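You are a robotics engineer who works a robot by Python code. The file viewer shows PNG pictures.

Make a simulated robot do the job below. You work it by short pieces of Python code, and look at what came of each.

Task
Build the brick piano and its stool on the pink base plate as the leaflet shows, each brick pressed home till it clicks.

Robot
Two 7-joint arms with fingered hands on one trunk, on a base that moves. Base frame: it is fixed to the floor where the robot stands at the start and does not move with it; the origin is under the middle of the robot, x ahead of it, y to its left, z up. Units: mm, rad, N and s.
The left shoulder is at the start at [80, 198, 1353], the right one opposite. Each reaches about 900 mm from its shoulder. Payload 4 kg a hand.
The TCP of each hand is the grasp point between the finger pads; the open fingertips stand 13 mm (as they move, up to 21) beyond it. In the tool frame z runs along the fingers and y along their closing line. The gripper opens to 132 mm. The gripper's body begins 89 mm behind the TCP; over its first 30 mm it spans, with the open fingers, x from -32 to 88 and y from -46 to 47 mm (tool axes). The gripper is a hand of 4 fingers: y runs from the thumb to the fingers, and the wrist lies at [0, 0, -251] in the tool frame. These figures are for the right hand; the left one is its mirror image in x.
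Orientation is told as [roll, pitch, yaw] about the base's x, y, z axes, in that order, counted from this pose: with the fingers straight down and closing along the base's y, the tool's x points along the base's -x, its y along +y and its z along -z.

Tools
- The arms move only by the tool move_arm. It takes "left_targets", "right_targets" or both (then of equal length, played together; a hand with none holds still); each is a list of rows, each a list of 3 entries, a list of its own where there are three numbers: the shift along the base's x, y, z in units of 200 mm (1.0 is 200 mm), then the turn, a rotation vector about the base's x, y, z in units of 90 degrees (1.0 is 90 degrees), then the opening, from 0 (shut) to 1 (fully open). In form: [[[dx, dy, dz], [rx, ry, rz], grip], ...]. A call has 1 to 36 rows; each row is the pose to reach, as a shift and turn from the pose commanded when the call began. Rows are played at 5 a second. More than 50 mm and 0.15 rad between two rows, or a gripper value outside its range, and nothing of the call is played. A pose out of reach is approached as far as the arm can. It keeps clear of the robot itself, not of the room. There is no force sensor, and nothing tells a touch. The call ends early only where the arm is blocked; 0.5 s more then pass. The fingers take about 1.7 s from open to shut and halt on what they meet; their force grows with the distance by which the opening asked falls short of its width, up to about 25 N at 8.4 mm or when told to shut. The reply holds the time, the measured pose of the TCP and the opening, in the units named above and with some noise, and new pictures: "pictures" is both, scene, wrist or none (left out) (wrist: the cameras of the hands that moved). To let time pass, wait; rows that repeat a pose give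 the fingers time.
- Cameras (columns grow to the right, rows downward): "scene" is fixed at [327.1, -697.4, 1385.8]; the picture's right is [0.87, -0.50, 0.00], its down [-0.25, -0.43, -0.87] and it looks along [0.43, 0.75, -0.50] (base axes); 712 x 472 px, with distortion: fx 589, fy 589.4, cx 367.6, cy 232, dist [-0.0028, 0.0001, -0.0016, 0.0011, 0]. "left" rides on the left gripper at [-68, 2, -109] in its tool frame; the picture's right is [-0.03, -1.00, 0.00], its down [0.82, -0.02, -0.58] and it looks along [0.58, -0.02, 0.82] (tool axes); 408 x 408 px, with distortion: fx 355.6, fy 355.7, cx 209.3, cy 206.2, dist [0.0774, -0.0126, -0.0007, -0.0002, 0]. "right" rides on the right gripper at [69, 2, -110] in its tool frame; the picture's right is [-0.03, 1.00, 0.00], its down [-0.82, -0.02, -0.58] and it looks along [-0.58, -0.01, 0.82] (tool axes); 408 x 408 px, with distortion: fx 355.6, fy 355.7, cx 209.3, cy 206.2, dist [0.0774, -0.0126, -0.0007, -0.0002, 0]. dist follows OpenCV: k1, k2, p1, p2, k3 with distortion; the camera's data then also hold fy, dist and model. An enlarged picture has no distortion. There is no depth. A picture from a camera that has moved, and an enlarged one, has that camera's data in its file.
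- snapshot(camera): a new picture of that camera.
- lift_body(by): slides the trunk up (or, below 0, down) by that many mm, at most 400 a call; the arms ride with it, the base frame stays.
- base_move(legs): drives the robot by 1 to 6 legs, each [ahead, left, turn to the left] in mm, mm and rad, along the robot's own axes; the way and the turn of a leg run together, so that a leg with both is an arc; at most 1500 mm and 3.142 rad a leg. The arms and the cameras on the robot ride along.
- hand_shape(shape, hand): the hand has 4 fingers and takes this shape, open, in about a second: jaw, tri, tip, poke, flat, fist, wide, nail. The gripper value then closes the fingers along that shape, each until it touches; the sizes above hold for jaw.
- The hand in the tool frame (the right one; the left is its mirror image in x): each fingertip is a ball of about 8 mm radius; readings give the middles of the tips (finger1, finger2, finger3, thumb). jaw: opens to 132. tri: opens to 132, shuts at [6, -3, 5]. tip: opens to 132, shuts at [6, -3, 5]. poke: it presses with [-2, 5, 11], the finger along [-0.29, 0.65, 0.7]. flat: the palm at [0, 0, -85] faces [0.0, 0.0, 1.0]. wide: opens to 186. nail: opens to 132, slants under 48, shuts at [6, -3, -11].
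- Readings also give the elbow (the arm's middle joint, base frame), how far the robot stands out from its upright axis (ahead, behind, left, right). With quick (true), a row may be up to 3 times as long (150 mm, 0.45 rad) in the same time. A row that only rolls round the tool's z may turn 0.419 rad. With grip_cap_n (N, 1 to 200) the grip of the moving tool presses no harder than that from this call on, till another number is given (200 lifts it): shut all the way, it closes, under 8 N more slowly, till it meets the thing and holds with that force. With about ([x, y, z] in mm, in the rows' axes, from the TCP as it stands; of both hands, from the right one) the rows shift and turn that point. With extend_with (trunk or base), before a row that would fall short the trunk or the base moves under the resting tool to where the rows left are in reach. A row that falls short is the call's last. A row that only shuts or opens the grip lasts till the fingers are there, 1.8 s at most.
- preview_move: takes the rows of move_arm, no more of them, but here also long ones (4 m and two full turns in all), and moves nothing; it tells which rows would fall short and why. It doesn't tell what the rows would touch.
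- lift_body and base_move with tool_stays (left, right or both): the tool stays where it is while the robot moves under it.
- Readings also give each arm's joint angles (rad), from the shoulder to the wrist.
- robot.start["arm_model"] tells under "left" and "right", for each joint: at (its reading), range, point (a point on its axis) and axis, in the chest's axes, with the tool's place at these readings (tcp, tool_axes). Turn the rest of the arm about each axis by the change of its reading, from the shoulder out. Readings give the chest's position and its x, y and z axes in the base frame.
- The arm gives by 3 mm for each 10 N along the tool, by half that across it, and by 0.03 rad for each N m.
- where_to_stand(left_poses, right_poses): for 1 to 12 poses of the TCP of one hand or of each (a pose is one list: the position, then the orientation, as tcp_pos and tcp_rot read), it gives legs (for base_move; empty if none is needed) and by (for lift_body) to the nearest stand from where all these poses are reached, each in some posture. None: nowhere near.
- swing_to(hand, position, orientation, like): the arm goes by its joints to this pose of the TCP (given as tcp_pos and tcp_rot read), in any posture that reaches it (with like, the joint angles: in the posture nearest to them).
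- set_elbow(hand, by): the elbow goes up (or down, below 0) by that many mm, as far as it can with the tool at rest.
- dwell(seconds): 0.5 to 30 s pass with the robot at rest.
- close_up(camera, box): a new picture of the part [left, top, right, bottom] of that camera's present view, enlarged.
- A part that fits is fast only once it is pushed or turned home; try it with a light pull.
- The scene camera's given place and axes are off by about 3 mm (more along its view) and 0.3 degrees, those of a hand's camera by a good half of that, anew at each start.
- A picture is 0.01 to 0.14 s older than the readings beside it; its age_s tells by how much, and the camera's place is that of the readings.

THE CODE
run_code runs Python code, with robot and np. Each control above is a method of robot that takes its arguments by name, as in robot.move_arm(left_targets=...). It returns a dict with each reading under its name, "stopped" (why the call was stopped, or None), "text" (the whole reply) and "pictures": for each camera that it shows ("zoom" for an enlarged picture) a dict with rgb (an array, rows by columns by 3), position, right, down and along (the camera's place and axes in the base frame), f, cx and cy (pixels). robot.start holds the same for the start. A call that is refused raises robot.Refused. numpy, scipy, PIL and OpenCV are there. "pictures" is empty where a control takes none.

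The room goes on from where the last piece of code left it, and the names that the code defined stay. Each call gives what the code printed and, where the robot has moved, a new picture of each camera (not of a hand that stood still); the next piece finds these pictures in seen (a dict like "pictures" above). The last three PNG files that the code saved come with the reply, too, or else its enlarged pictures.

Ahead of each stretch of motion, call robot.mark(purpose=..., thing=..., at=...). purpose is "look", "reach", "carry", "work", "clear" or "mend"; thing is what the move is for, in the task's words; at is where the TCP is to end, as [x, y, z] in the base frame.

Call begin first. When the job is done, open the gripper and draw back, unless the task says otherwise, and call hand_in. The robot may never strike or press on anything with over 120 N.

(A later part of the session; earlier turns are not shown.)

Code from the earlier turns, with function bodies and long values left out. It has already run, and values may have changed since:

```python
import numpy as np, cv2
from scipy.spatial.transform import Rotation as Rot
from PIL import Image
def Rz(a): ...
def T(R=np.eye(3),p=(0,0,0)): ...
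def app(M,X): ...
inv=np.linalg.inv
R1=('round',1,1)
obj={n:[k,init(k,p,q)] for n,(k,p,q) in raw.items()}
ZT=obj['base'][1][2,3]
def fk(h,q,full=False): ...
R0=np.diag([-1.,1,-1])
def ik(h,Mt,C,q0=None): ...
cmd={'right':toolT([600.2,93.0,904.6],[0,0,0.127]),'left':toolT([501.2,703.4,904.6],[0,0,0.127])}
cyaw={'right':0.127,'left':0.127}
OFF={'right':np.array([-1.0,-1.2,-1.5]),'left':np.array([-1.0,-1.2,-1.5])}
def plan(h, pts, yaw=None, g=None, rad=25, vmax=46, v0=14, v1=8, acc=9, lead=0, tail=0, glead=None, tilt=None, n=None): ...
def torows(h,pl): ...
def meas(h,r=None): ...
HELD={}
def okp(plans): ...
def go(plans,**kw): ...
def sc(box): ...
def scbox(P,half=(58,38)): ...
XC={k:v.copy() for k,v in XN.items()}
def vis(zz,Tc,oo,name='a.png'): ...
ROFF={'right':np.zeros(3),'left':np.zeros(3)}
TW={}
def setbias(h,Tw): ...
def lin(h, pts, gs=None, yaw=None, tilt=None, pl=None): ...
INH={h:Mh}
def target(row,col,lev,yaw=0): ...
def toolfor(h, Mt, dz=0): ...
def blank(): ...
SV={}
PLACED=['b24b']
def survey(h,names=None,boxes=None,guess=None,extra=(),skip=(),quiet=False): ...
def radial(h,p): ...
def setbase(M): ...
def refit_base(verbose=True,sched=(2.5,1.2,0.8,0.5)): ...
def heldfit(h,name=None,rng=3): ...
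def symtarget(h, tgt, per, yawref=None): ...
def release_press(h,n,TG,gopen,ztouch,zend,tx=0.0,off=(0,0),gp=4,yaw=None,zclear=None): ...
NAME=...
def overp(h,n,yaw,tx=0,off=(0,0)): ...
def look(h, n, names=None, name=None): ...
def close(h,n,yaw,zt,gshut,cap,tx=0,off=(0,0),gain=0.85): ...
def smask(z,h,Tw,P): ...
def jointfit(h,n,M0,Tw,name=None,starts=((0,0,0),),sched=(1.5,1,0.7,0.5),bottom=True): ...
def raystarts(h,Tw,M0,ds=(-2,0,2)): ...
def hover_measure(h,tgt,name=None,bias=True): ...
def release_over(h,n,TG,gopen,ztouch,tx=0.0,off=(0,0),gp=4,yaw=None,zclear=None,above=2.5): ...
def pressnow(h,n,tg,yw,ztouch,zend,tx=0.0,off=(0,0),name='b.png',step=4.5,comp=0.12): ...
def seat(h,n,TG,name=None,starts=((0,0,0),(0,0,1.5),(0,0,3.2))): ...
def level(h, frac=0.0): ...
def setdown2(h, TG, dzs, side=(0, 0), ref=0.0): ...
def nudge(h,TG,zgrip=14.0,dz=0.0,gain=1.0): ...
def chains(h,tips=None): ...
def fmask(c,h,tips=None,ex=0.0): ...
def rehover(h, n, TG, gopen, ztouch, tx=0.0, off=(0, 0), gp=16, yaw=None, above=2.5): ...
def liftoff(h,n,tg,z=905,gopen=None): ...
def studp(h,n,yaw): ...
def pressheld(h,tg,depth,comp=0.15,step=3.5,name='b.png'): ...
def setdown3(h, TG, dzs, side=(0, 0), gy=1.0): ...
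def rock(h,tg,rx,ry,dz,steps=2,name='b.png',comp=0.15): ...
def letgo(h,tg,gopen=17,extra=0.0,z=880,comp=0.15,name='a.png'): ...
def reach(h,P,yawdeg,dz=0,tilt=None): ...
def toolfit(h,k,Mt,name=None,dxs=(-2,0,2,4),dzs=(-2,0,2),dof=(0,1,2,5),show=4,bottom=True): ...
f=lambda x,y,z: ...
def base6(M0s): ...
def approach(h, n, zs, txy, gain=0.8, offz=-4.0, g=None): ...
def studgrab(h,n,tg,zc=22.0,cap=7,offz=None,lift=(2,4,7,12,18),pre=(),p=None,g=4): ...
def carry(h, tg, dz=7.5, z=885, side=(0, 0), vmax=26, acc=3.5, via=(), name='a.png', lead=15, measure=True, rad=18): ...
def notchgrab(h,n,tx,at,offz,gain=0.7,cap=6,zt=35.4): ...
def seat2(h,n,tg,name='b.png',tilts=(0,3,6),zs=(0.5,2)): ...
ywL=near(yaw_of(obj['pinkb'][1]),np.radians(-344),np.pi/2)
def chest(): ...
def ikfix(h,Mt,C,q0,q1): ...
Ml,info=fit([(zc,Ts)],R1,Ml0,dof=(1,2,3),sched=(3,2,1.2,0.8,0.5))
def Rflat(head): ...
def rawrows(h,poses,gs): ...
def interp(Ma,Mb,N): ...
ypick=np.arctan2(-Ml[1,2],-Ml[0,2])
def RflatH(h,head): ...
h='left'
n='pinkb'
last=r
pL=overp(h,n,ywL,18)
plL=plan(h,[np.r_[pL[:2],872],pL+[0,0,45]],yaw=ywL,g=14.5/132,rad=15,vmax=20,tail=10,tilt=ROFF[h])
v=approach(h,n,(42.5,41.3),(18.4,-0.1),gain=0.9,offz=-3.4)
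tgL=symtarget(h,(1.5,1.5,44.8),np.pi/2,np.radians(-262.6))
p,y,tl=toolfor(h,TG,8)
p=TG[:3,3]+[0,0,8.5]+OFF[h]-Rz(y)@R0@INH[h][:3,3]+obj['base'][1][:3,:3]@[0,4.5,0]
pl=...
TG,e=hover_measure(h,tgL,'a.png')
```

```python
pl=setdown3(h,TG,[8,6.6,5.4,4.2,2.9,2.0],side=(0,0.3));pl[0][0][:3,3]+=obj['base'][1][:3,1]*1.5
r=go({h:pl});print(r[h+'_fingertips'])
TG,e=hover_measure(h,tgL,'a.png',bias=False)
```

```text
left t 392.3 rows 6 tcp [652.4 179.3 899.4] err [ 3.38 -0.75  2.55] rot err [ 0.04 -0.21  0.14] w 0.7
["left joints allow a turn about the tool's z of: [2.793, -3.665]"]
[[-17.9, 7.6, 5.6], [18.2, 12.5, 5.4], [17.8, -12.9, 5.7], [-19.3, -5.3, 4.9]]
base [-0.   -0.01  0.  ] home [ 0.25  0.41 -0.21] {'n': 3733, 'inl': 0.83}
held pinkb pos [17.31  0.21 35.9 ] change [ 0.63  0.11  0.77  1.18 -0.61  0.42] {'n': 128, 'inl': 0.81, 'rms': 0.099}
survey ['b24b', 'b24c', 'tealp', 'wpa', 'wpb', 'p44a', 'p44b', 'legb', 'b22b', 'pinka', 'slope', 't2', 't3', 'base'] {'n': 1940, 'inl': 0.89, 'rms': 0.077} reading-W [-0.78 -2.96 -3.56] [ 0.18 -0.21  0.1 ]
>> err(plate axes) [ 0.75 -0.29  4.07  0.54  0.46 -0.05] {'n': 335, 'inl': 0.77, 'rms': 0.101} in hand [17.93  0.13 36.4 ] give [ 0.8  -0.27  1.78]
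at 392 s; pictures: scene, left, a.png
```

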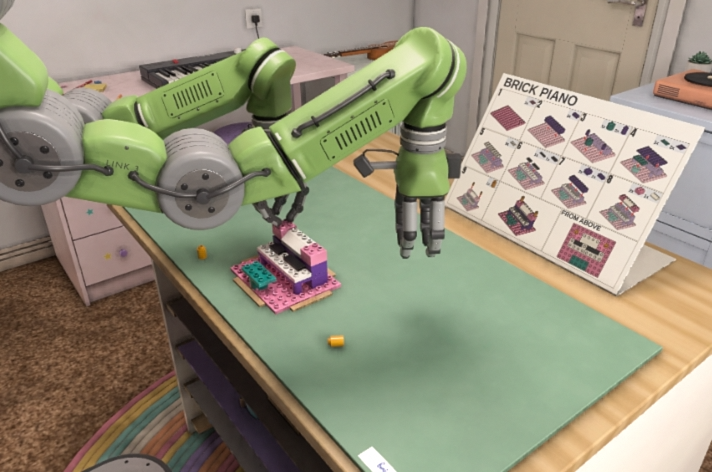

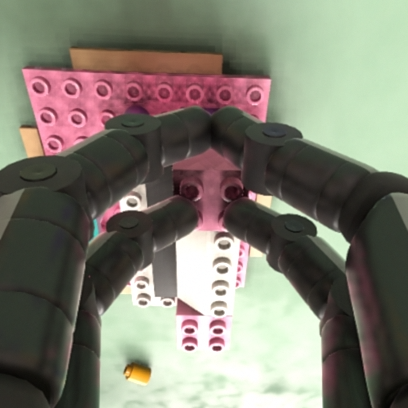

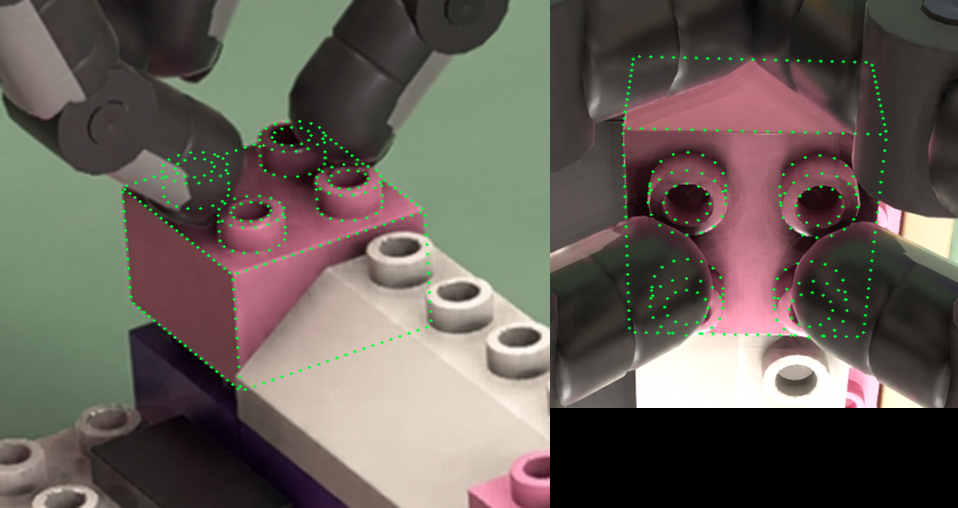

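```python
a=cmd[h][:3,3].copy();ux=obj['base'][1][:3,0];uy=obj['base'][1][:3,1]
r=go({h:lin(h,[a-ux*1.0+[0,0,1.2]+uy*0.2,a-ux*1.1+uy*0.2])})
TG,e=hover_measure(h,tgL,'a.png',bias=False)
if np.abs(e[:2]).max()<0.45 and e[2]<3.8:
    robot.mark(purpose='work',thing=NAME[n],at=[float(v) for v in cmd[h][:3,3]-[0,0,3]])
    e=rock(h,tgL,0.7,0.0,15,steps=4,comp=0.1)
```

```text
left t 392.9 rows 2 tcp [650.5 179.9 898.9] err [ 2.6  -0.21  2.05] rot err [ 0.04 -0.21  0.14] w 0.7
["left joints allow a turn about the tool's z of: [2.793, -3.665]"]
base [ 0.14  0.04 -0.06] home [ 0.39  0.45 -0.27] {'n': 3734, 'inl': 0.83}
held pinkb pos [17.26  0.26 35.93] change [ 0.67  0.13  0.47  0.78 -0.91  0.55] {'n': 126, 'inl': 0.8, 'rms': 0.086}
survey ['b24b', 'b24c', 'tealp', 'wpa', 'wpb', 'p44a', 'p44b', 'legb', 'b22b', 'pinka', 'slope', 't2', 't3', 'base'] {'n': 1858, 'inl': 0.92, 'rms': 0.075} reading-W [-2.02 -2.59 -3.47] [ 0.19 -0.13  0.1 ]
>> err(plate axes) [-0.01 -0.02  3.35  0.7   0.79  0.08] {'n': 337, 'inl': 0.79, 'rms': 0.094} in hand [17.94  0.13 36.54] give [ 1.25 -0.1   1.18]
left t 394.0 rows 4 tcp [651.3 180.2 893.8] err [ 4.67 -0.45 11.95] rot err [-0.65 -0.71  0.08] w 1.5
["left joints allow a turn about the tool's z of: [2.793, -3.665]"]
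[[-17.9, 7.6, 5.6], [18.2, 11.9, 5.1], [17.8, -12.9, 5.7], [-19.3, -5.3, 4.9]]
base [-0.01 -0.03 -0.  ] home [ 0.39  0.42 -0.27] {'n': 3734, 'inl': 0.83}
survey ['b24b', 'b24c', 'tealp', 'wpa', 'wpb', 'p44a', 'p44b', 'legb', 'b22b', 'pinka', 'slope', 't2', 't3', 'base'] {'n': 1984, 'inl': 0.91, 'rms': 0.07} reading-W [-0.54 -2.28 -3.07] [ 0.2  -0.19  0.09]
>> seat pinkb [-0.03 -0.09 -0.12  0.22  0.    0.04] {'n': 280, 'inl': 0.79, 'rms': 0.094}  give [ 1.84 -0.65 10.69] force ~36 N  TCP [-0.75 18.06 34.37]
at 394 s; pictures: scene, left, a.png, b.png
```

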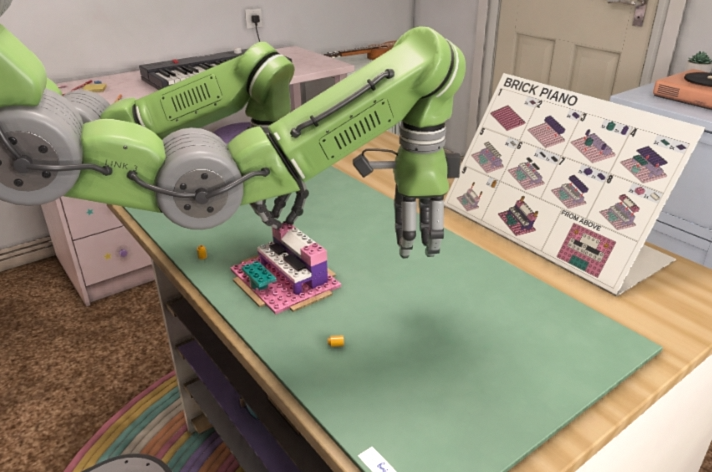

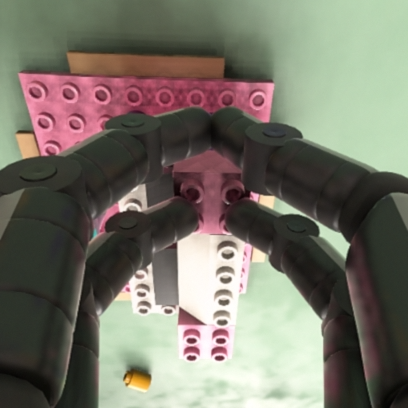

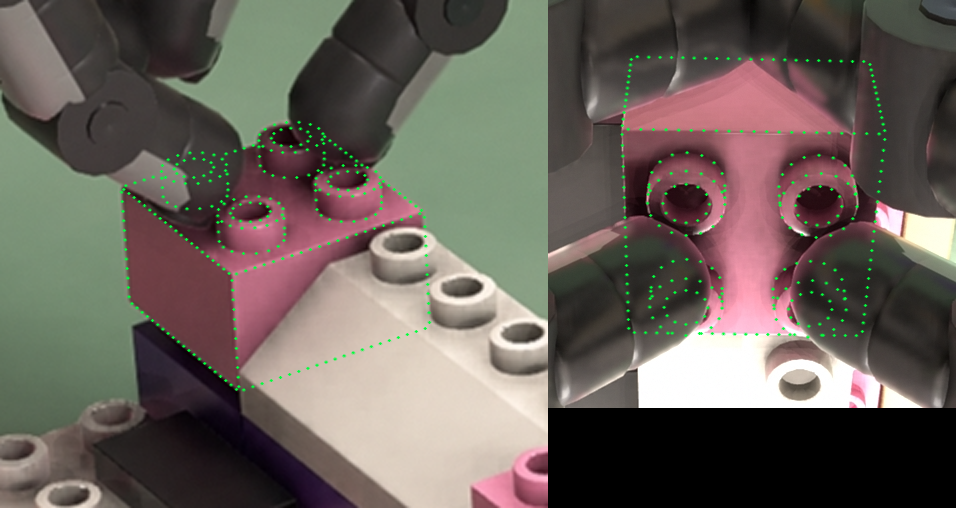

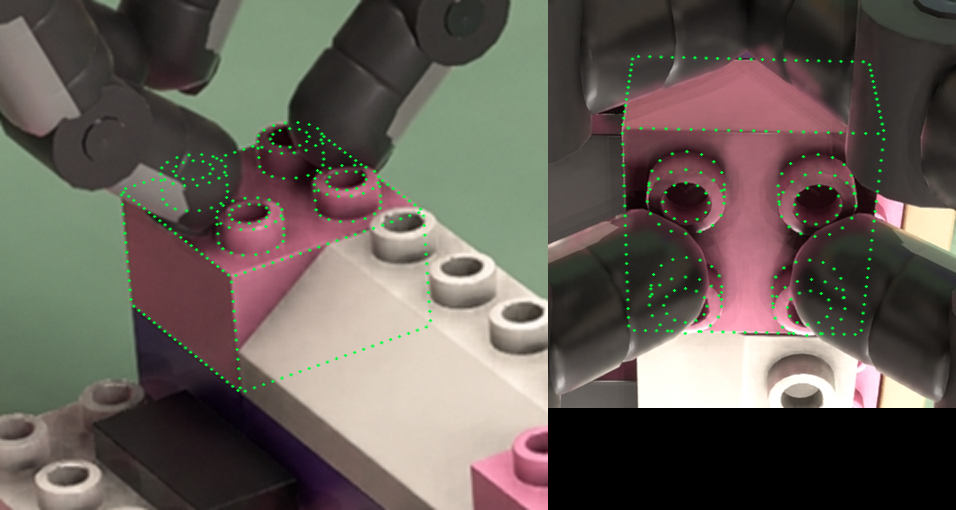

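```python
info=letgo(h,tgL,18,z=922)
assert info['inl']>0.6
n='candb';ywL=np.radians(-307.6)
OFF[h]=np.array([-2.8,-2.8,-3.5])
pL=overp(h,n,ywL,18)
robot.mark(purpose='reach',thing=NAME[n],at=[float(v) for v in pL+[0,0,21]])
pl=plan(h,[[620,235,918],np.r_[pL[:2],878],pL+[0,0,44]],yaw=ywL,g=27/132,rad=20,vmax=26,lead=15,tail=10,tilt=ROFF[h])
print(okp({h:pl+lin(h,[pL+[0,0,18],pL+[-20,0,70]],pl=pl)}))
r=go({h:pl},grip_cap_n=4);look(h,n,name='b.png')
```

```text
left t 396.6 rows 8 tcp [651.5 181.5 923. ] err [3.03 1.49 1.  ] rot err [ 0.22 -0.14  0.17] w 17.9
["left joints allow a turn about the tool's z of: [2.793, -3.665]"]
base [ 0.02 -0.01 -0.01] home [ 0.4   0.41 -0.29] {'n': 3731, 'inl': 0.85}
check pinkb [-0.07 -0.15 -0.04] {'n': 249, 'inl': 0.82, 'rms': 0.08}
(True, 'every row is in reach\nleft fingertips at the last pose, as now bent (base frame): [[513.0, 289.0, 873.0], [491.0, 261.0, 873.0], [518.0, 240.0, 873.0], [541.0, 269.0, 873.0]]')
left t 398.8 rows 9 tcp [536.1 264.7 852.9] err [2.72 0.09 1.  ] rot err [0.06 0.07 0.07] w 26.1
["left joints allow a turn about the tool's z of: [1.92, -4.538]"]
survey ['legb', 'candb'] {'n': 111, 'inl': 0.88, 'rms': 0.067} reading-W [-1.02 -2.19 -4.45] [0.02 0.03 0.  ]
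look candb [-0.01 -0.    0.  ] {'n': 111, 'inl': 0.88, 'rms': 0.057} in tool [18.27  1.02 45.91] OFF [-3.74 -2.28 -5.45] [-0.05 -0.04 -0.07]
at 399 s; pictures: scene, left, a.png, b.png
```

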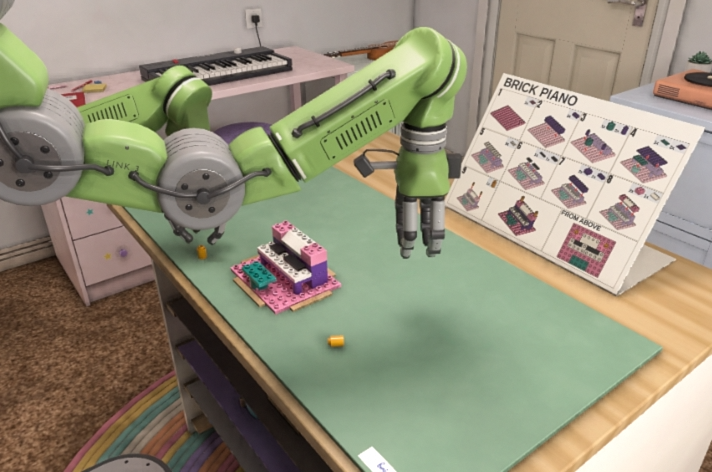

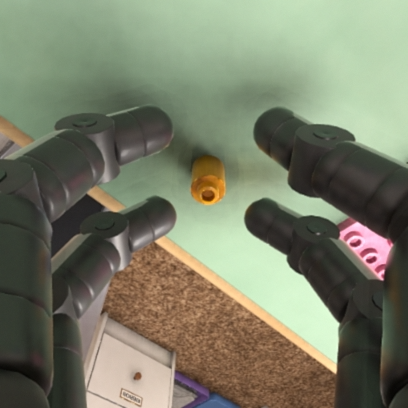

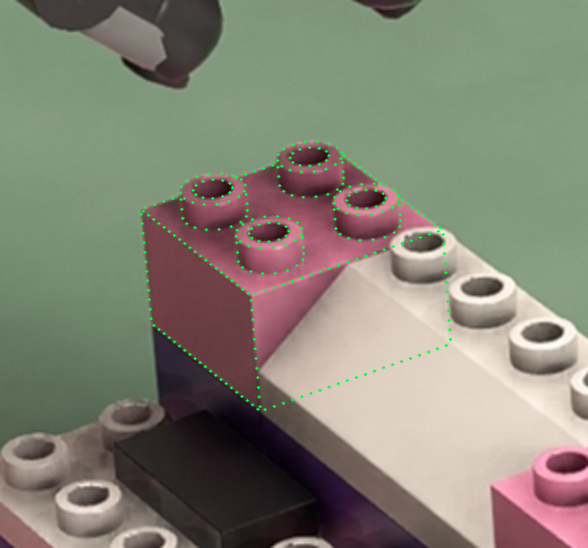

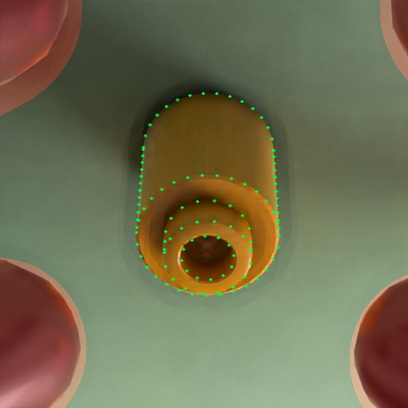

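```python
v=approach(h,n,(36,27,22,20.5),(18.2,0.0),gain=0.6,offz=-4.2);blank()
```

```text
left t 399.8 rows 4 tcp [534.8 266.3 827.9] err [1.93 1.35 0.2 ] rot err [ 0.04 -0.05  0.19] w 26.1
["left joints allow a turn about the tool's z of: [1.92, -4.363]"]
[[-17.9, 21.0, 4.6], [17.5, 21.5, 5.1], [17.8, -21.6, 5.1], [-19.0, -21.2, 4.3]]
survey ['tealp', 'legb', 'candb'] {'n': 108, 'inl': 0.91, 'rms': 0.066} reading-W [-1.6  -2.   -4.26] [-0.02  0.    0.  ]
look candb [-0.01 -0.02  0.  ] {'n': 108, 'inl': 0.9, 'rms': 0.069} in tool [18.95 -0.32 20.69] OFF [-3.53 -3.36 -4.46] [-0.06  0.06 -0.19]
at 400 s; pictures: scene, left
```

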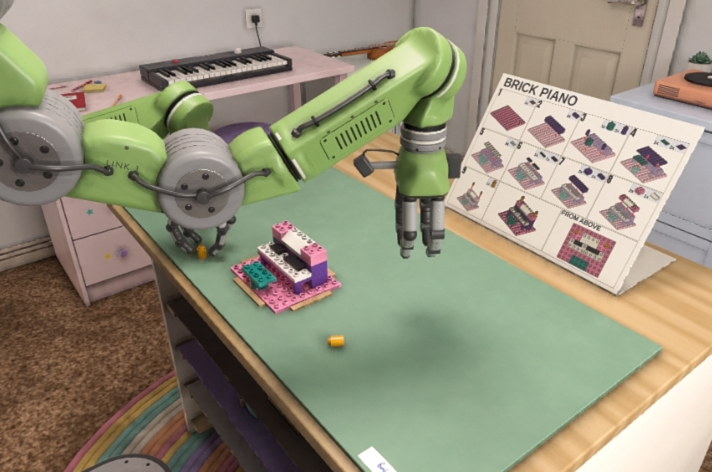

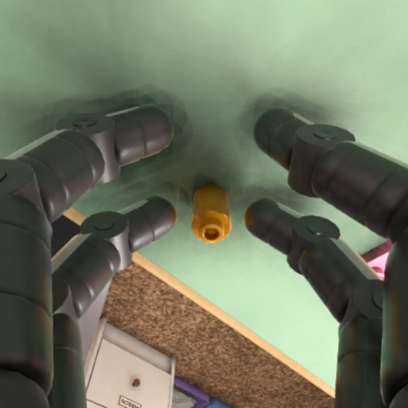

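```python
a=cmd[h][:3,3].copy()+cmd[h][:3,0]*0.6
pl=lin(h,[a,a,a],[20/132,10.5/132,10.5/132])
r=go({h:pl},grip_cap_n=4);print(r[h+'_fingertips'])
HELD[h]=n;INH[h]=inv(TW[h])@obj[n][1];INH[h][:2,3]=[18.5,0]
robot.mark(purpose='carry',thing=NAME[n],at=[float(v) for v in target(1,1,64)[:3,3]+[11,14,20]])
r=go({h:lin(h,[a+[0,0,z] for z in (3,8,16)])});print(r[h+'_fingertips'])
heldfit(h,'a.png');print(INH[h][:3,2])
```

```text
left t 401.6 rows 3 tcp [534.8 266.  828.9] err [2.3  1.53 1.2 ] rot err [ 0.04 -0.05  0.19] w 10.6
["left joints allow a turn about the tool's z of: [1.92, -4.363]"]
[[-18.1, 12.4, 4.1], [18.0, 14.1, 5.7], [17.4, -14.5, 5.2], [-18.7, -12.5, 4.4]]
left t 402.7 rows 3 tcp [534.  264.8 844.2] err [1.5  0.33 0.5 ] rot err [ 0.08 -0.01  0.07] w 11.2
["left joints allow a turn about the tool's z of: [1.92, -4.538]"]
[[-17.1, 14.5, 5.6], [17.8, 13.9, 5.7], [18.0, -13.4, 4.9], [-18.7, -12.5, 4.4]]
held candb pos [19.3  -0.04 22.18] change [-0.45 -0.66 -1.48  0.38 -0.48 -0.  ] {'n': 76, 'inl': 0.87, 'rms': 0.084}
[ 0.01  0.   -1.  ]
at 403 s; pictures: scene, left, a.png
```

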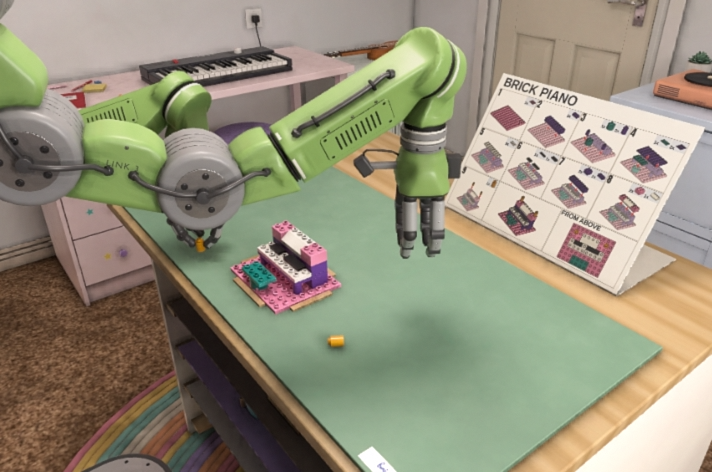

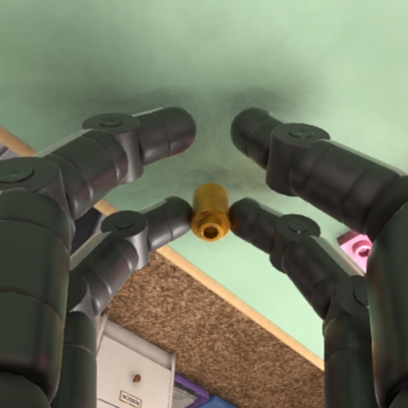

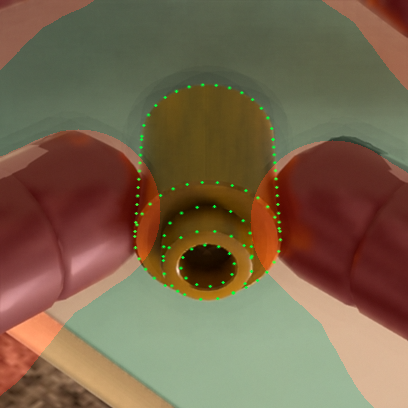

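```python
tgL=(1,1,64,0.0);level(h)
OFF[h]=np.array([-3.2,-2.4,-4.2]);ROFF[h]=np.radians([0.1,0.0,0.05])
TG=target(*tgL);p=TG[:3,3]+[0,0,8]+OFF[h]-Rz(ywL)@R0@INH[h][:3,3];print(p)
pl=plan(h,[[545,260,880],[610,215,919],np.r_[p[:2],919],p],rad=18,vmax=26,acc=4,v0=10,v1=7,tilt=ROFF[h])
r=go({h:pl})
def measure1(h,tg,name='a.png',bias=True):
    refit_base();TG=target(*tg);n=HELD[h];Tw=survey(h)
    M0=Tw@INH[h];w=app(M0,[0,0,10])-(Tw@XC[h])[:3,3];w/=np.linalg.norm(w)
    heldfit(h);M0=Tw@INH[h]
    M,info=jointfit(h,n,M0,Tw,name,starts=[w*d for d in(-2.5,-1,0,1,2.5)]);INH[h]=inv(Tw)@M
    d=Tw[:3,3]-(cmd[h][:3,3]-OFF[h])
    if bias: setbias(h,Tw)
    Rb=obj['base'][1][:3,:3];print('>> bottom',Rb.T@(M[:3,3]-TG[:3,3]),'axis',Rb.T@M[:3,2],'grip pt',Rb.T@(app(M,[0,0,16])-TG[:3,3]),info,'in hand',INH[h][:3,3],'give',d)
    return TG,M
TG,M=measure1(h,tgL)
```

```text
[670.44 186.55 907.68]
left t 405.6 rows 12 tcp [672.5 185.6 908.3] err [ 2.06 -0.95  0.62] rot err [ 0.14  0.03 -0.02] w 11.0
["left joints allow a turn about the tool's z of: [1.92, -4.538]"]
base [-0.  0.  0.] home [ 0.4   0.41 -0.28] {'n': 3730, 'inl': 0.86}
survey ['b24b', 'b24c', 'wpa', 'p44b', 'legb', 'b22b', 'pinka', 'pinkb', 'slope', 't2', 't3', 'base'] {'n': 2829, 'inl': 0.68, 'rms': 0.116} reading-W [-1.49 -3.63 -3.5 ] [ 0.28 -0.22 -0.04]
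held candb pos [18.38 -0.2  20.64] change [ 0.77  0.69  1.54 -1.75 -2.13 -0.  ] {'n': 78, 'inl': 0.9, 'rms': 0.081}
>> bottom [1.33 0.94 9.83] axis [-0.03  0.04  1.  ] grip pt [ 0.81  1.61 25.81] {'n': 154, 'inl': 0.81, 'rms': 0.092} in hand [18.17 -0.22 20.32] give [ 0.35  0.28 -0.08]
at 406 s; pictures: scene, left, a.png
```

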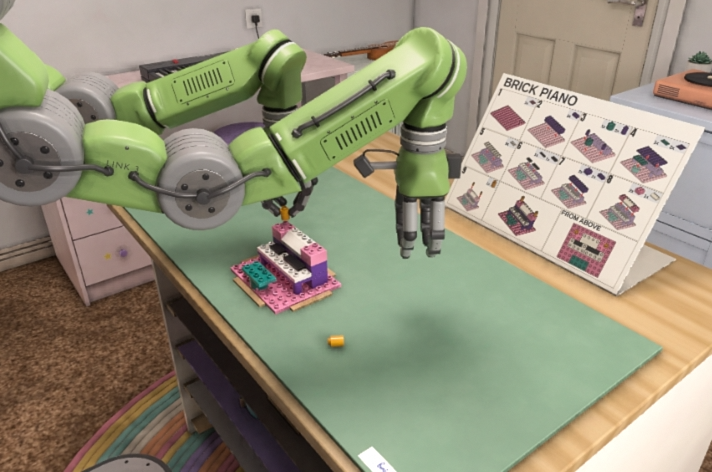

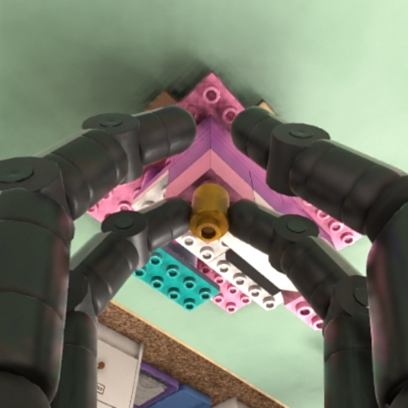

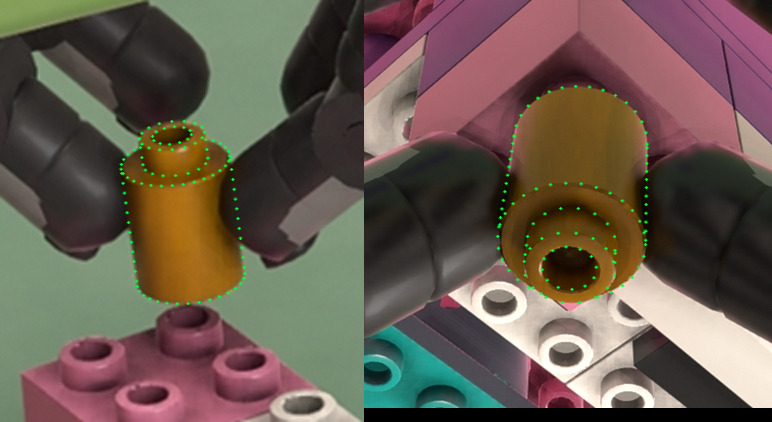

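```python
Rb=obj['base'][1][:3,:3];a=cmd[h][:3,3].copy();d=Rb@np.array([-1.25,-1.05,0])
r=go({h:lin(h,[a+d-[0,0,z] for z in (2,4,5.7,7.0)])})
TG,M=measure1(h,tgL,bias=False)
```

```text
left t 406.9 rows 4 tcp [671.8 184.7 901.9] err [ 2.47 -0.65  1.22] rot err [-0.09 -0.08 -0.02] w 11.1
["left joints allow a turn about the tool's z of: [1.92, -4.538]"]
base [-0. -0. -0.] home [ 0.4   0.41 -0.28] {'n': 3730, 'inl': 0.86}
survey ['b24b', 'b24c', 'wpa', 'p44b', 'legb', 'b22b', 'pinka', 'pinkb', 'slope', 't2', 't3', 'base'] {'n': 2783, 'inl': 0.71, 'rms': 0.108} reading-W [-1.23 -3.19 -3.71] [ 0.17 -0.22  0.01]
held candb pos [17.72 -0.51 19.17] change [ 0.55  0.14  1.14  2.47  2.62 -0.  ] {'n': 74, 'inl': 0.85, 'rms': 0.066}
>> bottom [ 0.58 -0.36  4.24] axis [-0.   -0.01  1.  ] grip pt [ 0.57 -0.5  20.24] {'n': 150, 'inl': 0.83, 'rms': 0.093} in hand [17.97 -0.51 19.74] give [ 0.15 -0.14  0.81]
at 407 s; pictures: scene, left, a.png
```

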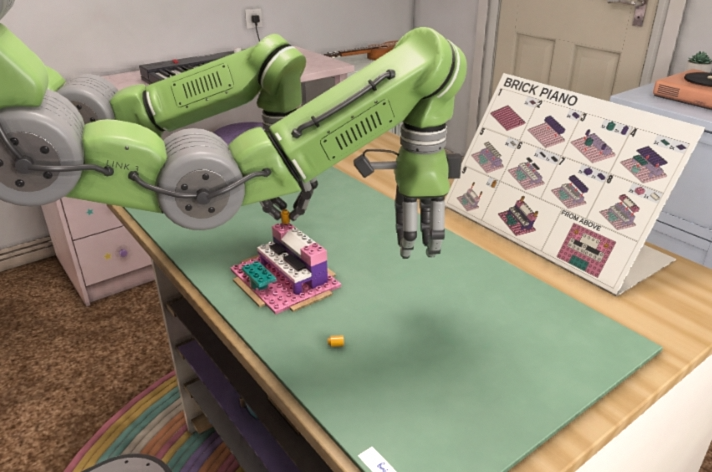

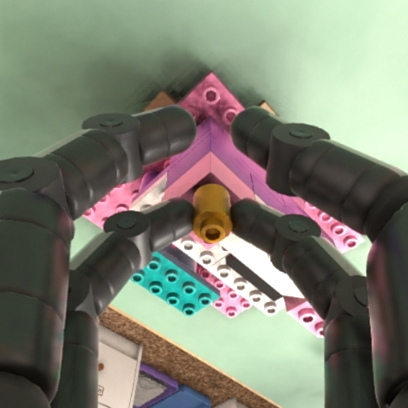

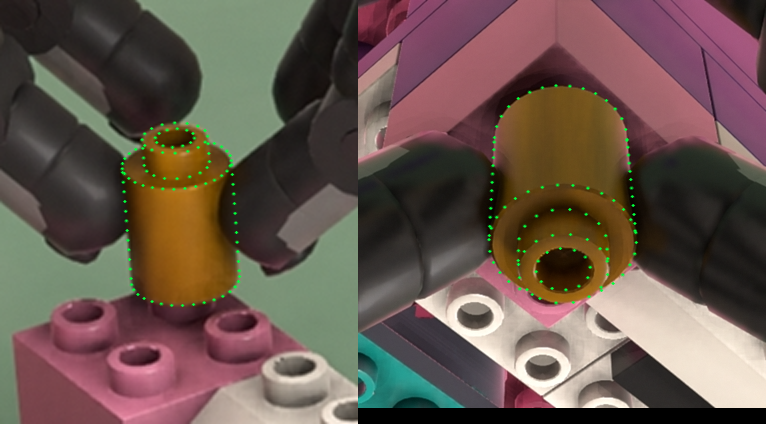

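```python
a=cmd[h][:3,3].copy();d=Rb@np.array([-0.8,0.5,0])
r=go({h:lin(h,[a+d+[0,0,0.3],a+d-[0,0,0.7]])})
TG,M=measure1(h,tgL,bias=False)
```

```text
left t 407.6 rows 2 tcp [672.  186.1 901.6] err [3.52 0.35 1.62] rot err [-0.17 -0.09  0.15] w 11.0
["left joints allow a turn about the tool's z of: [1.92, -4.538]"]
base [ 0.01 -0.   -0.01] home [ 0.41  0.41 -0.29] {'n': 3731, 'inl': 0.86}
survey ['b24b', 'b24c', 'wpa', 'p44b', 'legb', 'b22b', 'pinka', 'pinkb', 'slope', 't2', 't3', 'base'] {'n': 2804, 'inl': 0.71, 'rms': 0.125} reading-W [ 0.03 -2.17 -2.73] [ 0.16 -0.26  0.14]
held candb pos [17.88 -0.77 19.89] change [ 0.26 -0.09 -0.16 -0.42 -1.55  0.  ] {'n': 75, 'inl': 0.92, 'rms': 0.066}
>> bottom [0.01 0.22 3.38] axis [-0.02  0.    1.  ] grip pt [-0.25  0.24 19.38] {'n': 151, 'inl': 0.72, 'rms': 0.14} in hand [17.58 -0.76 19.34] give [-0.06 -0.16  0.23]
at 408 s; pictures: scene, a.png
```

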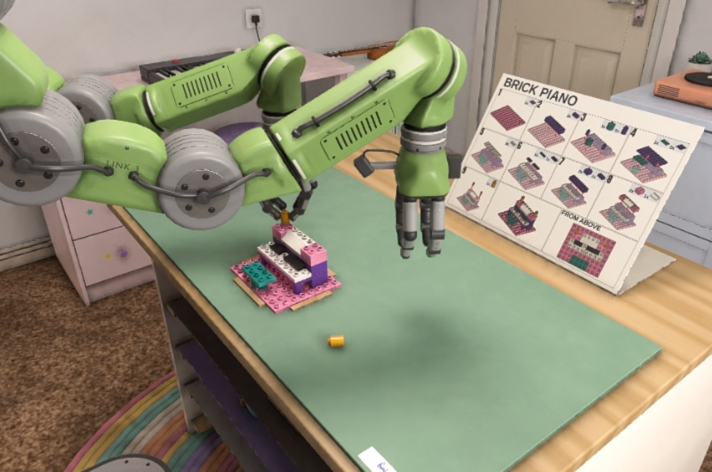

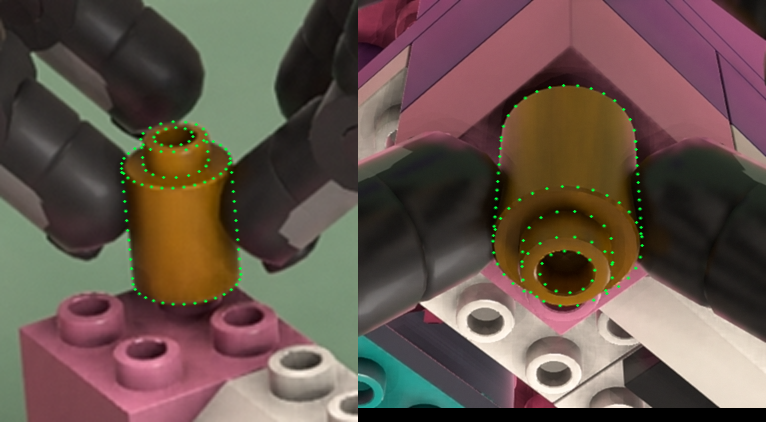

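```python
OFF[h][:2]=(cmd[h][:3,3]-TW[h][:3,3])[:2];OFF[h][2]=-4.2
yw=release_over(h,n,TG,22,39.5,tx=18,gp=1.5,yaw=cyaw[h])
refit_base();Tw=survey(h,skip=[n]);M,info=jointfit(h,n,T(p=(0,0,3.3))@TG,Tw,'a.png',starts=((0,0,0),(0,0,-1.5)));obj[n][1]=M
print(Rb.T@(M[:3,3]-TG[:3,3]),M[:3,2],info,'in tool',(inv(Tw)@M)[:3,3])
```

```text
left t 411.3 rows 8 tcp [672.3 186.4 919.4] err [ 2.99  1.09 -0.1 ] rot err [-0.05  0.18 -0.02] w 0.0
["left joints allow a turn about the tool's z of: [1.92, -4.538]"]
[[-17.8, 5.8, 5.9], [18.9, 4.7, 5.1], [17.5, -6.7, 5.0], [-17.7, -6.2, 5.5]]
base [-0.31  0.24  0.22] home [ 0.1   0.66 -0.07] {'n': 3730, 'inl': 0.86}
survey ['b24b', 'b24c', 'wpa', 'p44b', 'b22b', 'pinkb', 'slope', 't2', 'base'] {'n': 1264, 'inl': 0.68, 'rms': 0.099} reading-W [-0.83 -2.16 -4.11] [ 0.1  -0.29 -0.08]
[-0.55  0.31  3.34] [-0.05  0.01  1.  ] {'n': 167, 'inl': 0.71, 'rms': 0.076} in tool [18.85  0.32 38.52]
at 411 s; pictures: scene, left, a.png
```

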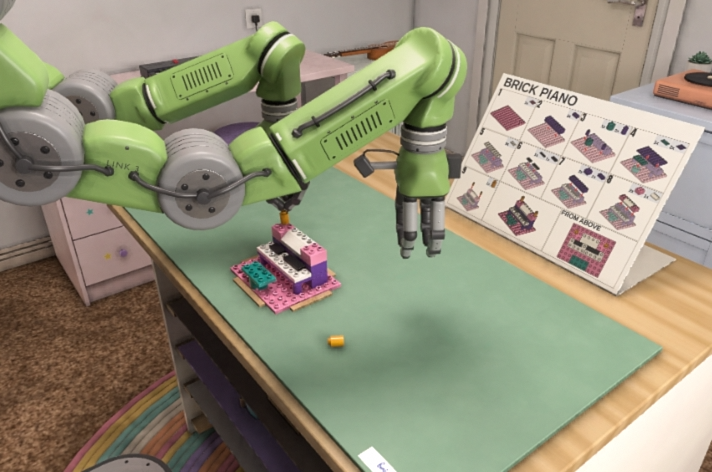

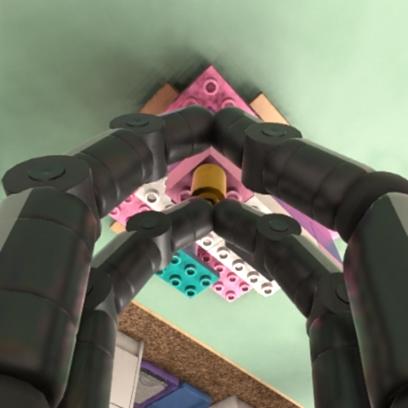

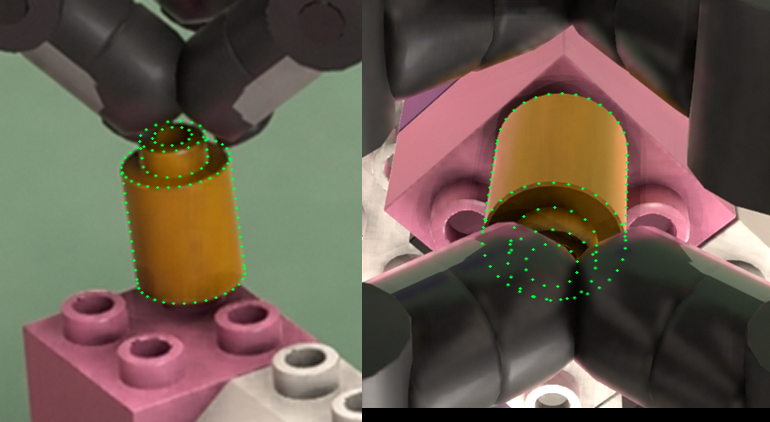

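```python
a=cmd[h][:3,3].copy();rd=radial(h,a)
r=go({h:lin(h,[a-[0,0,z]-rd*0.05*z for z in (3,6,8.5,10.5)])});print(r[h+'_fingertips'])
refit_base();TG=target(*tgL);Tw=survey(h,skip=[n]);M,info=jointfit(h,n,TG,Tw,'a.png',starts=((0,0,0),(0,0,1.5),(0,0,3)));obj[n][1]=M
print(Rb.T@(M[:3,3]-TG[:3,3]),M[:3,2],info,'in tool',(inv(Tw)@M)[:3,3],'give',Tw[:3,3]-(cmd[h][:3,3]-OFF[h]))
```

```text
left t 412.5 rows 4 tcp [671.5 185.7 915.7] err [2.65 0.15 6.7 ] rot err [-0.3   0.23  0.1 ] w 0.0
["left joints allow a turn about the tool's z of: [1.92, -4.538]"]
[[-17.8, 5.8, 5.9], [17.3, 3.3, 2.6], [18.0, -7.9, 4.9], [-17.7, -6.2, 5.5]]
base [-0.   -0.03 -0.  ] home [ 0.1   0.63 -0.07] {'n': 3731, 'inl': 0.86}
survey ['b24b', 'b24c', 'wpa', 'p44b', 'b22b', 'pinkb', 'slope', 't2', 'base'] {'n': 1297, 'inl': 0.67, 'rms': 0.093} reading-W [-0.76 -2.6  -2.61] [ 0.19 -0.16  0.02]
[ 0.01 -0.03  0.22] [ 0.   -0.01  1.  ] {'n': 156, 'inl': 0.7, 'rms': 0.075} in tool [17.93 -0.02 36.5 ] give [-0.08  0.22  5.11]
at 413 s; pictures: scene, left, a.png
```

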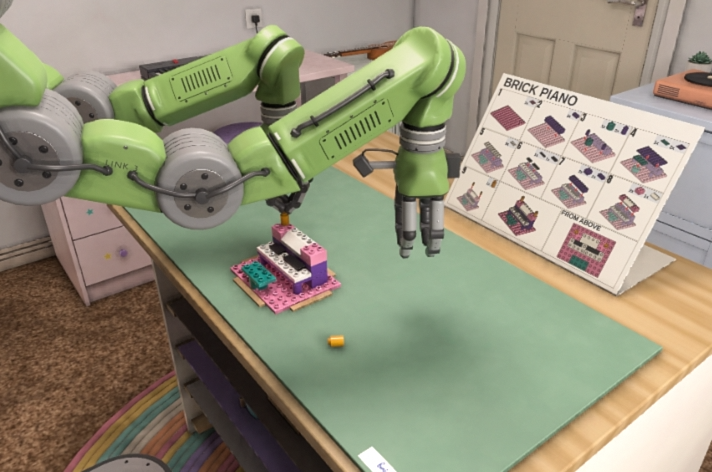

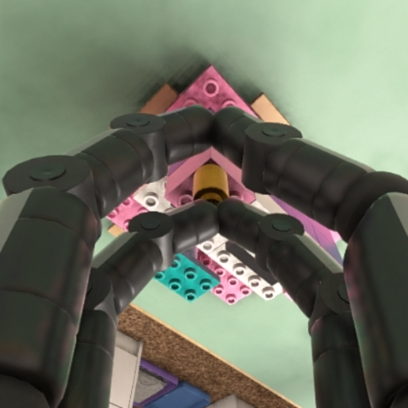

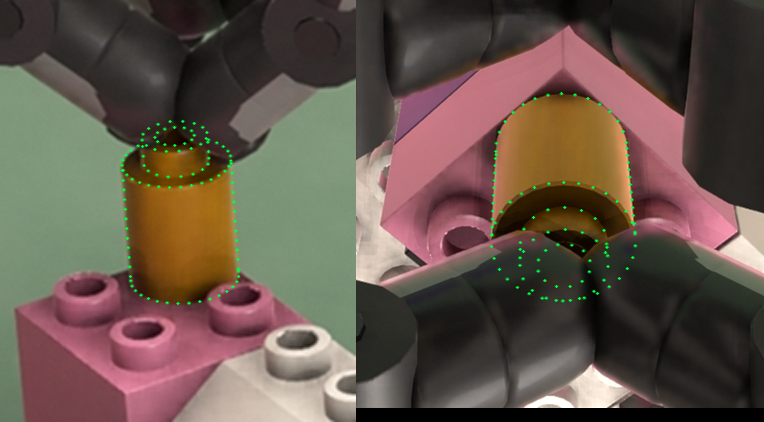

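```python
PLACED.remove(n);HELD[h]=n
info=letgo(h,tgL,17,extra=1.5,z=940)
obj['canda']=[R1,Ml]
ywR=float(ypick)
OFF['right']=np.array([-1.5,-3.0,-5.5]);ROFF['right']=np.radians([0.1,-0.2,0.1])
ZP=12.5   # pinch point above the brick's bottom
pR=app(Ml,[0,0,ZP])+Ml[:3,2]*18;pR[2]=ZT;pR=pR+OFF['right']
robot.mark(purpose='reach',thing=NAME['canda'],at=[float(v) for v in pR+[0,0,21]])
plL=plan('left',[[668,215,958],[660,270,962]],yaw=np.radians(-268),rad=20,vmax=24,lead=10,tilt=ROFF['left'])
plR=plan('right',[[660,-90,915],np.r_[pR[:2],880],pR+[0,0,40]],yaw=ywR,g=26/132,rad=25,vmax=30,tail=12,tilt=ROFF['right'])
r=go({'left':plL,'right':plR},grip_cap_n=5)
h='right';n='canda'
Tw=survey(h,names=['canda']);setbias(h,Tw);zz,Tc,oo,info=SV[h];vis(zz,Tc,oo,'b.png');print((inv(Tw)@Ml).round(2),OFF[h])
```

```text
left t 415.1 rows 8 tcp [670.9 186.  941.9] err [2.14 0.22 1.9 ] rot err [0.05 0.03 0.16] w 16.9
["left joints allow a turn about the tool's z of: [1.92, -4.538]"]
base [ 0.01 -0.01 -0.  ] home [ 0.11  0.62 -0.08] {'n': 3731, 'inl': 0.85}
check candb [0.02 0.   0.  ] {'n': 90, 'inl': 0.57, 'rms': 0.2}
left t 417.4 rows 9 tcp [661.2 269.7 963.9] err [ 1.2 -0.3  1.9] rot err [0.09 0.2  0.21] w 16.9
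right t 417.4 rows 9 tcp [609.3 -82.6 846.8] err [ 2.89 -0.02  0.9 ] rot err [-0.02  0.23 -0.03] w 25.1
["left joints allow a turn about the tool's z of: [2.443, -4.014]", "right joints allow a turn about the tool's z of: [2.269, -3.316]"]
survey ['canda'] {'n': 105, 'inl': 0.92, 'rms': 0.085} reading-W [ 0.29 -2.92 -5.  ] [ 0.   0.  -0.1]
[[ -0.     0.     1.   -29.49]
 [ -0.    -1.     0.    -0.49]
 [  1.    -0.     0.    32.56]
 [  0.     0.     0.     1.  ]] [-2.6  -2.89 -5.89]
at 417 s; pictures: scene, right, left, a.png, b.png
```

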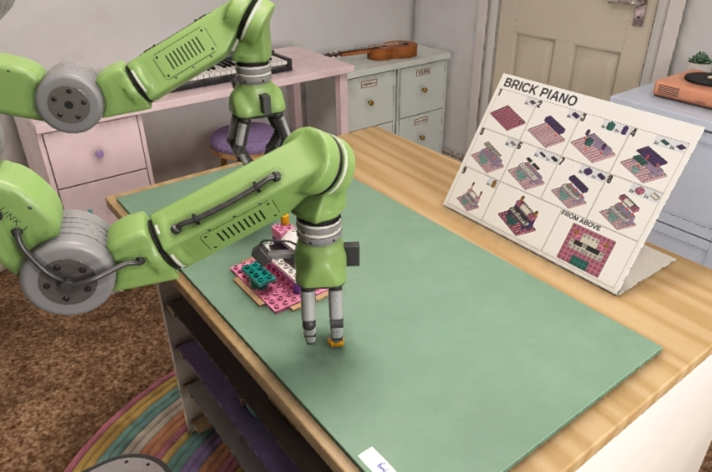

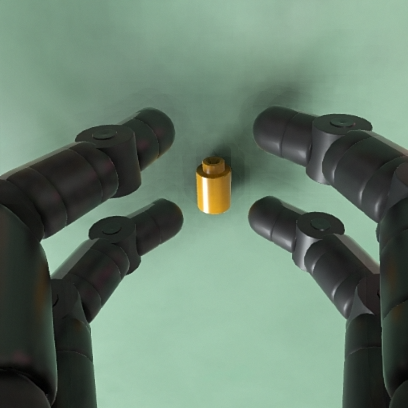

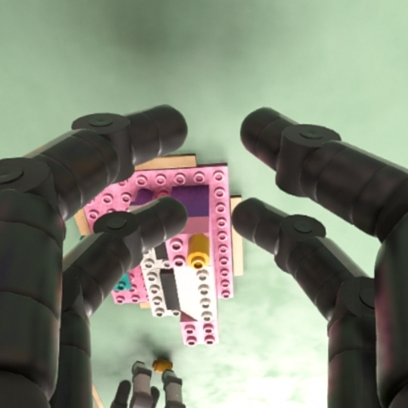

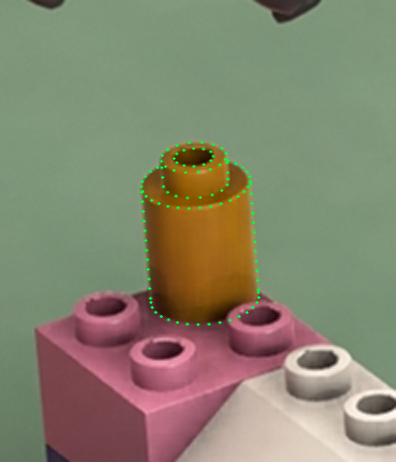

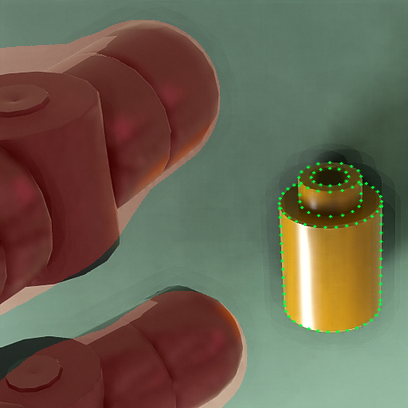

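```python
C=chest();qR=np.array(last['right_joint angles']);Mf=C@fk('right',qR);dFK=Mf[:3,3]-meas('right')[:3,3];print('fk err',dFK,qR)
TGc=target(1,8,64)
def flatpose(head,dz=0,zp=11.5):
    R=RflatH('right',np.radians(head));return T(R,TGc[:3,3]+[0,0,zp+dz]-R@[-18,0,15.5]+OFF['right'])
Aup=T(cmd['right'][:3,:3],np.r_[cmd['right'][:2,3],900])
qa,e=ik('right',T(p=dFK)@Aup,C,qR);print(qa.round(2),e)
for head in (55,65,75):
    B=flatpose(head,40)
    qb,e=ik('right',B,C,np.r_[qa[0]+0.3,-0.4,1.0,0.9,2.25,-2.1,0.5]);
    qs=[qa+(qb-qa)*t for t in np.linspace(0,1,13)];Ms=[C@fk('right',q) for q in qs]
    Ms=[T(p=-dFK*(1-t))@M for M,t in zip(Ms,np.linspace(0,1,13))]
    print(head,qb.round(2),round(e,1));print(np.array([M[:3,3] for M in Ms]).round(0).tolist())
    ang=sum(np.linalg.norm(Rot.from_matrix(b[:3,:3]@a[:3,:3].T).as_rotvec()) for a,b in zip(Ms,Ms[1:]));print('turn',ang)
    poses=[Aup]+Ms[1:]+[flatpose(head,0)]
    r=robot.preview_move(right_targets=torows('right',rawrows('right',poses,[0.1]*len(poses))));print(r['text'][:400])
```

```text
fk err [12.74  1.93 -9.75] [ 0.31 -0.3   0.62  1.63  2.11  2.56  0.79]
[ 0.32 -0.45  0.93  1.57  1.96  2.75  0.63] 1.9738663312012945e-05
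55 [ 0.68 -0.71  1.    1.09  2.17 -1.84  0.37] 0.0
[[606.0, -83.0, 900.0], [614.0, -164.0, 893.0], [634.0, -234.0, 905.0], [663.0, -285.0, 930.0], [700.0, -313.0, 962.0], [738.0, -316.0, 994.0], [773.0, -294.0, 1021.0], [799.0, -251.0, 1038.0], [809.0, -193.0, 1043.0], [801.0, -127.0, 1035.0], [773.0, -60.0, 1015.0], [727.0, 0.0, 984.0], [664.0, 47.0, 945.0]]
turn 4.127489561154053
right hand would fall short: row 11, 12, 13, 14 (row 11: joint 5, 6 at its end (1 is at the shoulder); short by 21.0 mm and 1.658 rad; another posture of the arm reaches the last pose; with extend_with the robot looks for a place from which the rows are in reach)
right fingertips at the last pose, as now bent (base frame): [[687.0, 40.0, 924.0], [688.0, 41.0, 888.0], [653.0, 64.0, 888.0], [652.0, 
65 [ 0.68 -0.55  0.99  0.94  2.26 -2.08  0.5 ] 0.0
[[606.0, -83.0, 900.0], [620.0, -167.0, 895.0], [648.0, -239.0, 909.0], [685.0, -289.0, 938.0], [729.0, -314.0, 973.0], [773.0, -312.0, 1009.0], [809.0, -284.0, 1038.0], [833.0, -236.0, 1057.0], [839.0, -173.0, 1062.0], [824.0, -106.0, 1052.0], [788.0, -42.0, 1028.0], [734.0, 11.0, 992.0], [666.0, 46.0, 945.0]]
turn 4.23408328034492
right hand would fall short: row 10, 11, 12, 13, 14 (row 10: joint 5 at its end (1 is at the shoulder); short by 22.0 mm and 1.937 rad; another posture of the arm reaches the last pose; with extend_with the robot looks for a place from which the rows are in reach)
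right fingertips at the last pose, as now bent (base frame): [[690.0, 42.0, 924.0], [691.0, 43.0, 888.0], [652.0, 60.0, 888.0], [652.0,
75 [ 0.65 -0.37  0.96  0.78  2.37 -2.31  0.63] 0.0
[[606.0, -83.0, 900.0], [627.0, -169.0, 895.0], [662.0, -241.0, 911.0], [708.0, -290.0, 942.0], [760.0, -311.0, 980.0], [808.0, -302.0, 1019.0], [846.0, -268.0, 1050.0], [867.0, -213.0, 1071.0], [866.0, -148.0, 1077.0], [842.0, -80.0, 1066.0], [798.0, -21.0, 1040.0], [738.0, 23.0, 999.0], [669.0, 45.0, 945.0]]
turn 4.337117107109141
right hand would fall short: row 10, 11, 12, 13, 14 (row 10: joint 5 at its end (1 is at the shoulder); short by 22.0 mm and 1.937 rad; another posture of the arm reaches the last pose; with extend_with the robot looks for a place from which the rows are in reach)
right fingertips at the last pose, as now bent (base frame): [[693.0, 45.0, 924.0], [694.0, 46.0, 888.0], [653.0, 56.0, 888.0], [653.0,
at 417 s; pictures: scene
```

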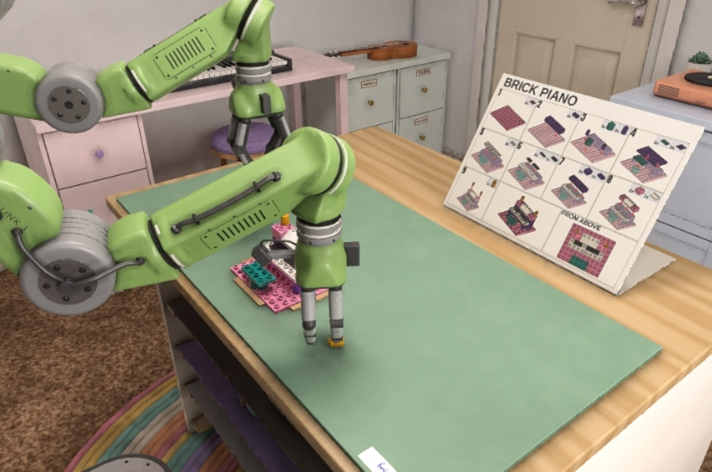

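```python
def lookl(h,name='a.png'):
    Tw=survey(h,names=['canda']);setbias(h,Tw);zz,Tc,oo,info=SV[h];vis(zz,Tc,oo,name);Mt=inv(Tw)@obj['canda'][1];print('in tool',Mt[:3,3],Mt[:3,2],OFF[h]);return Mt
a=cmd[h][:3,3].copy();d=cmd[h][:3,:3]@np.array([(-29.49+30.5)*0.9,-0.3,0]);d[2]=0
z0=ZT-5.0
r=go({h:lin(h,[np.r_[(a+d)[:2],z0+z] for z in (33,27,23.3)],[22/132,20/132,20/132])});print(r[h+'_fingertips'])
Mt=lookl(h)
z=sc(scbox(app(Ml,[0,0,11])+[0,0,8],(36,24)));Image.fromarray(z['rgb']).save('b.png')
```

```text
right t 418.4 rows 3 tcp [607.7 -82.2 830.2] err [2.24 0.26 0.5 ] rot err [-0.02  0.23  0.03] w 20.7
["right joints allow a turn about the tool's z of: [2.269, -4.014]"]
[[17.9, 18.5, 6.9], [-17.6, 18.2, 4.9], [-18.0, -17.9, 4.6], [18.9, -17.8, 5.3]]
survey ['canda'] {'n': 105, 'inl': 0.9, 'rms': 0.097} reading-W [-0.26 -3.29 -5.14] [ 0.    0.   -0.17]
in tool [-30.75  -0.8   16.11] [1.   0.01 0.  ] [-2.5  -3.55 -5.64]
at 418 s; pictures: scene, right, a.png, b.png
```

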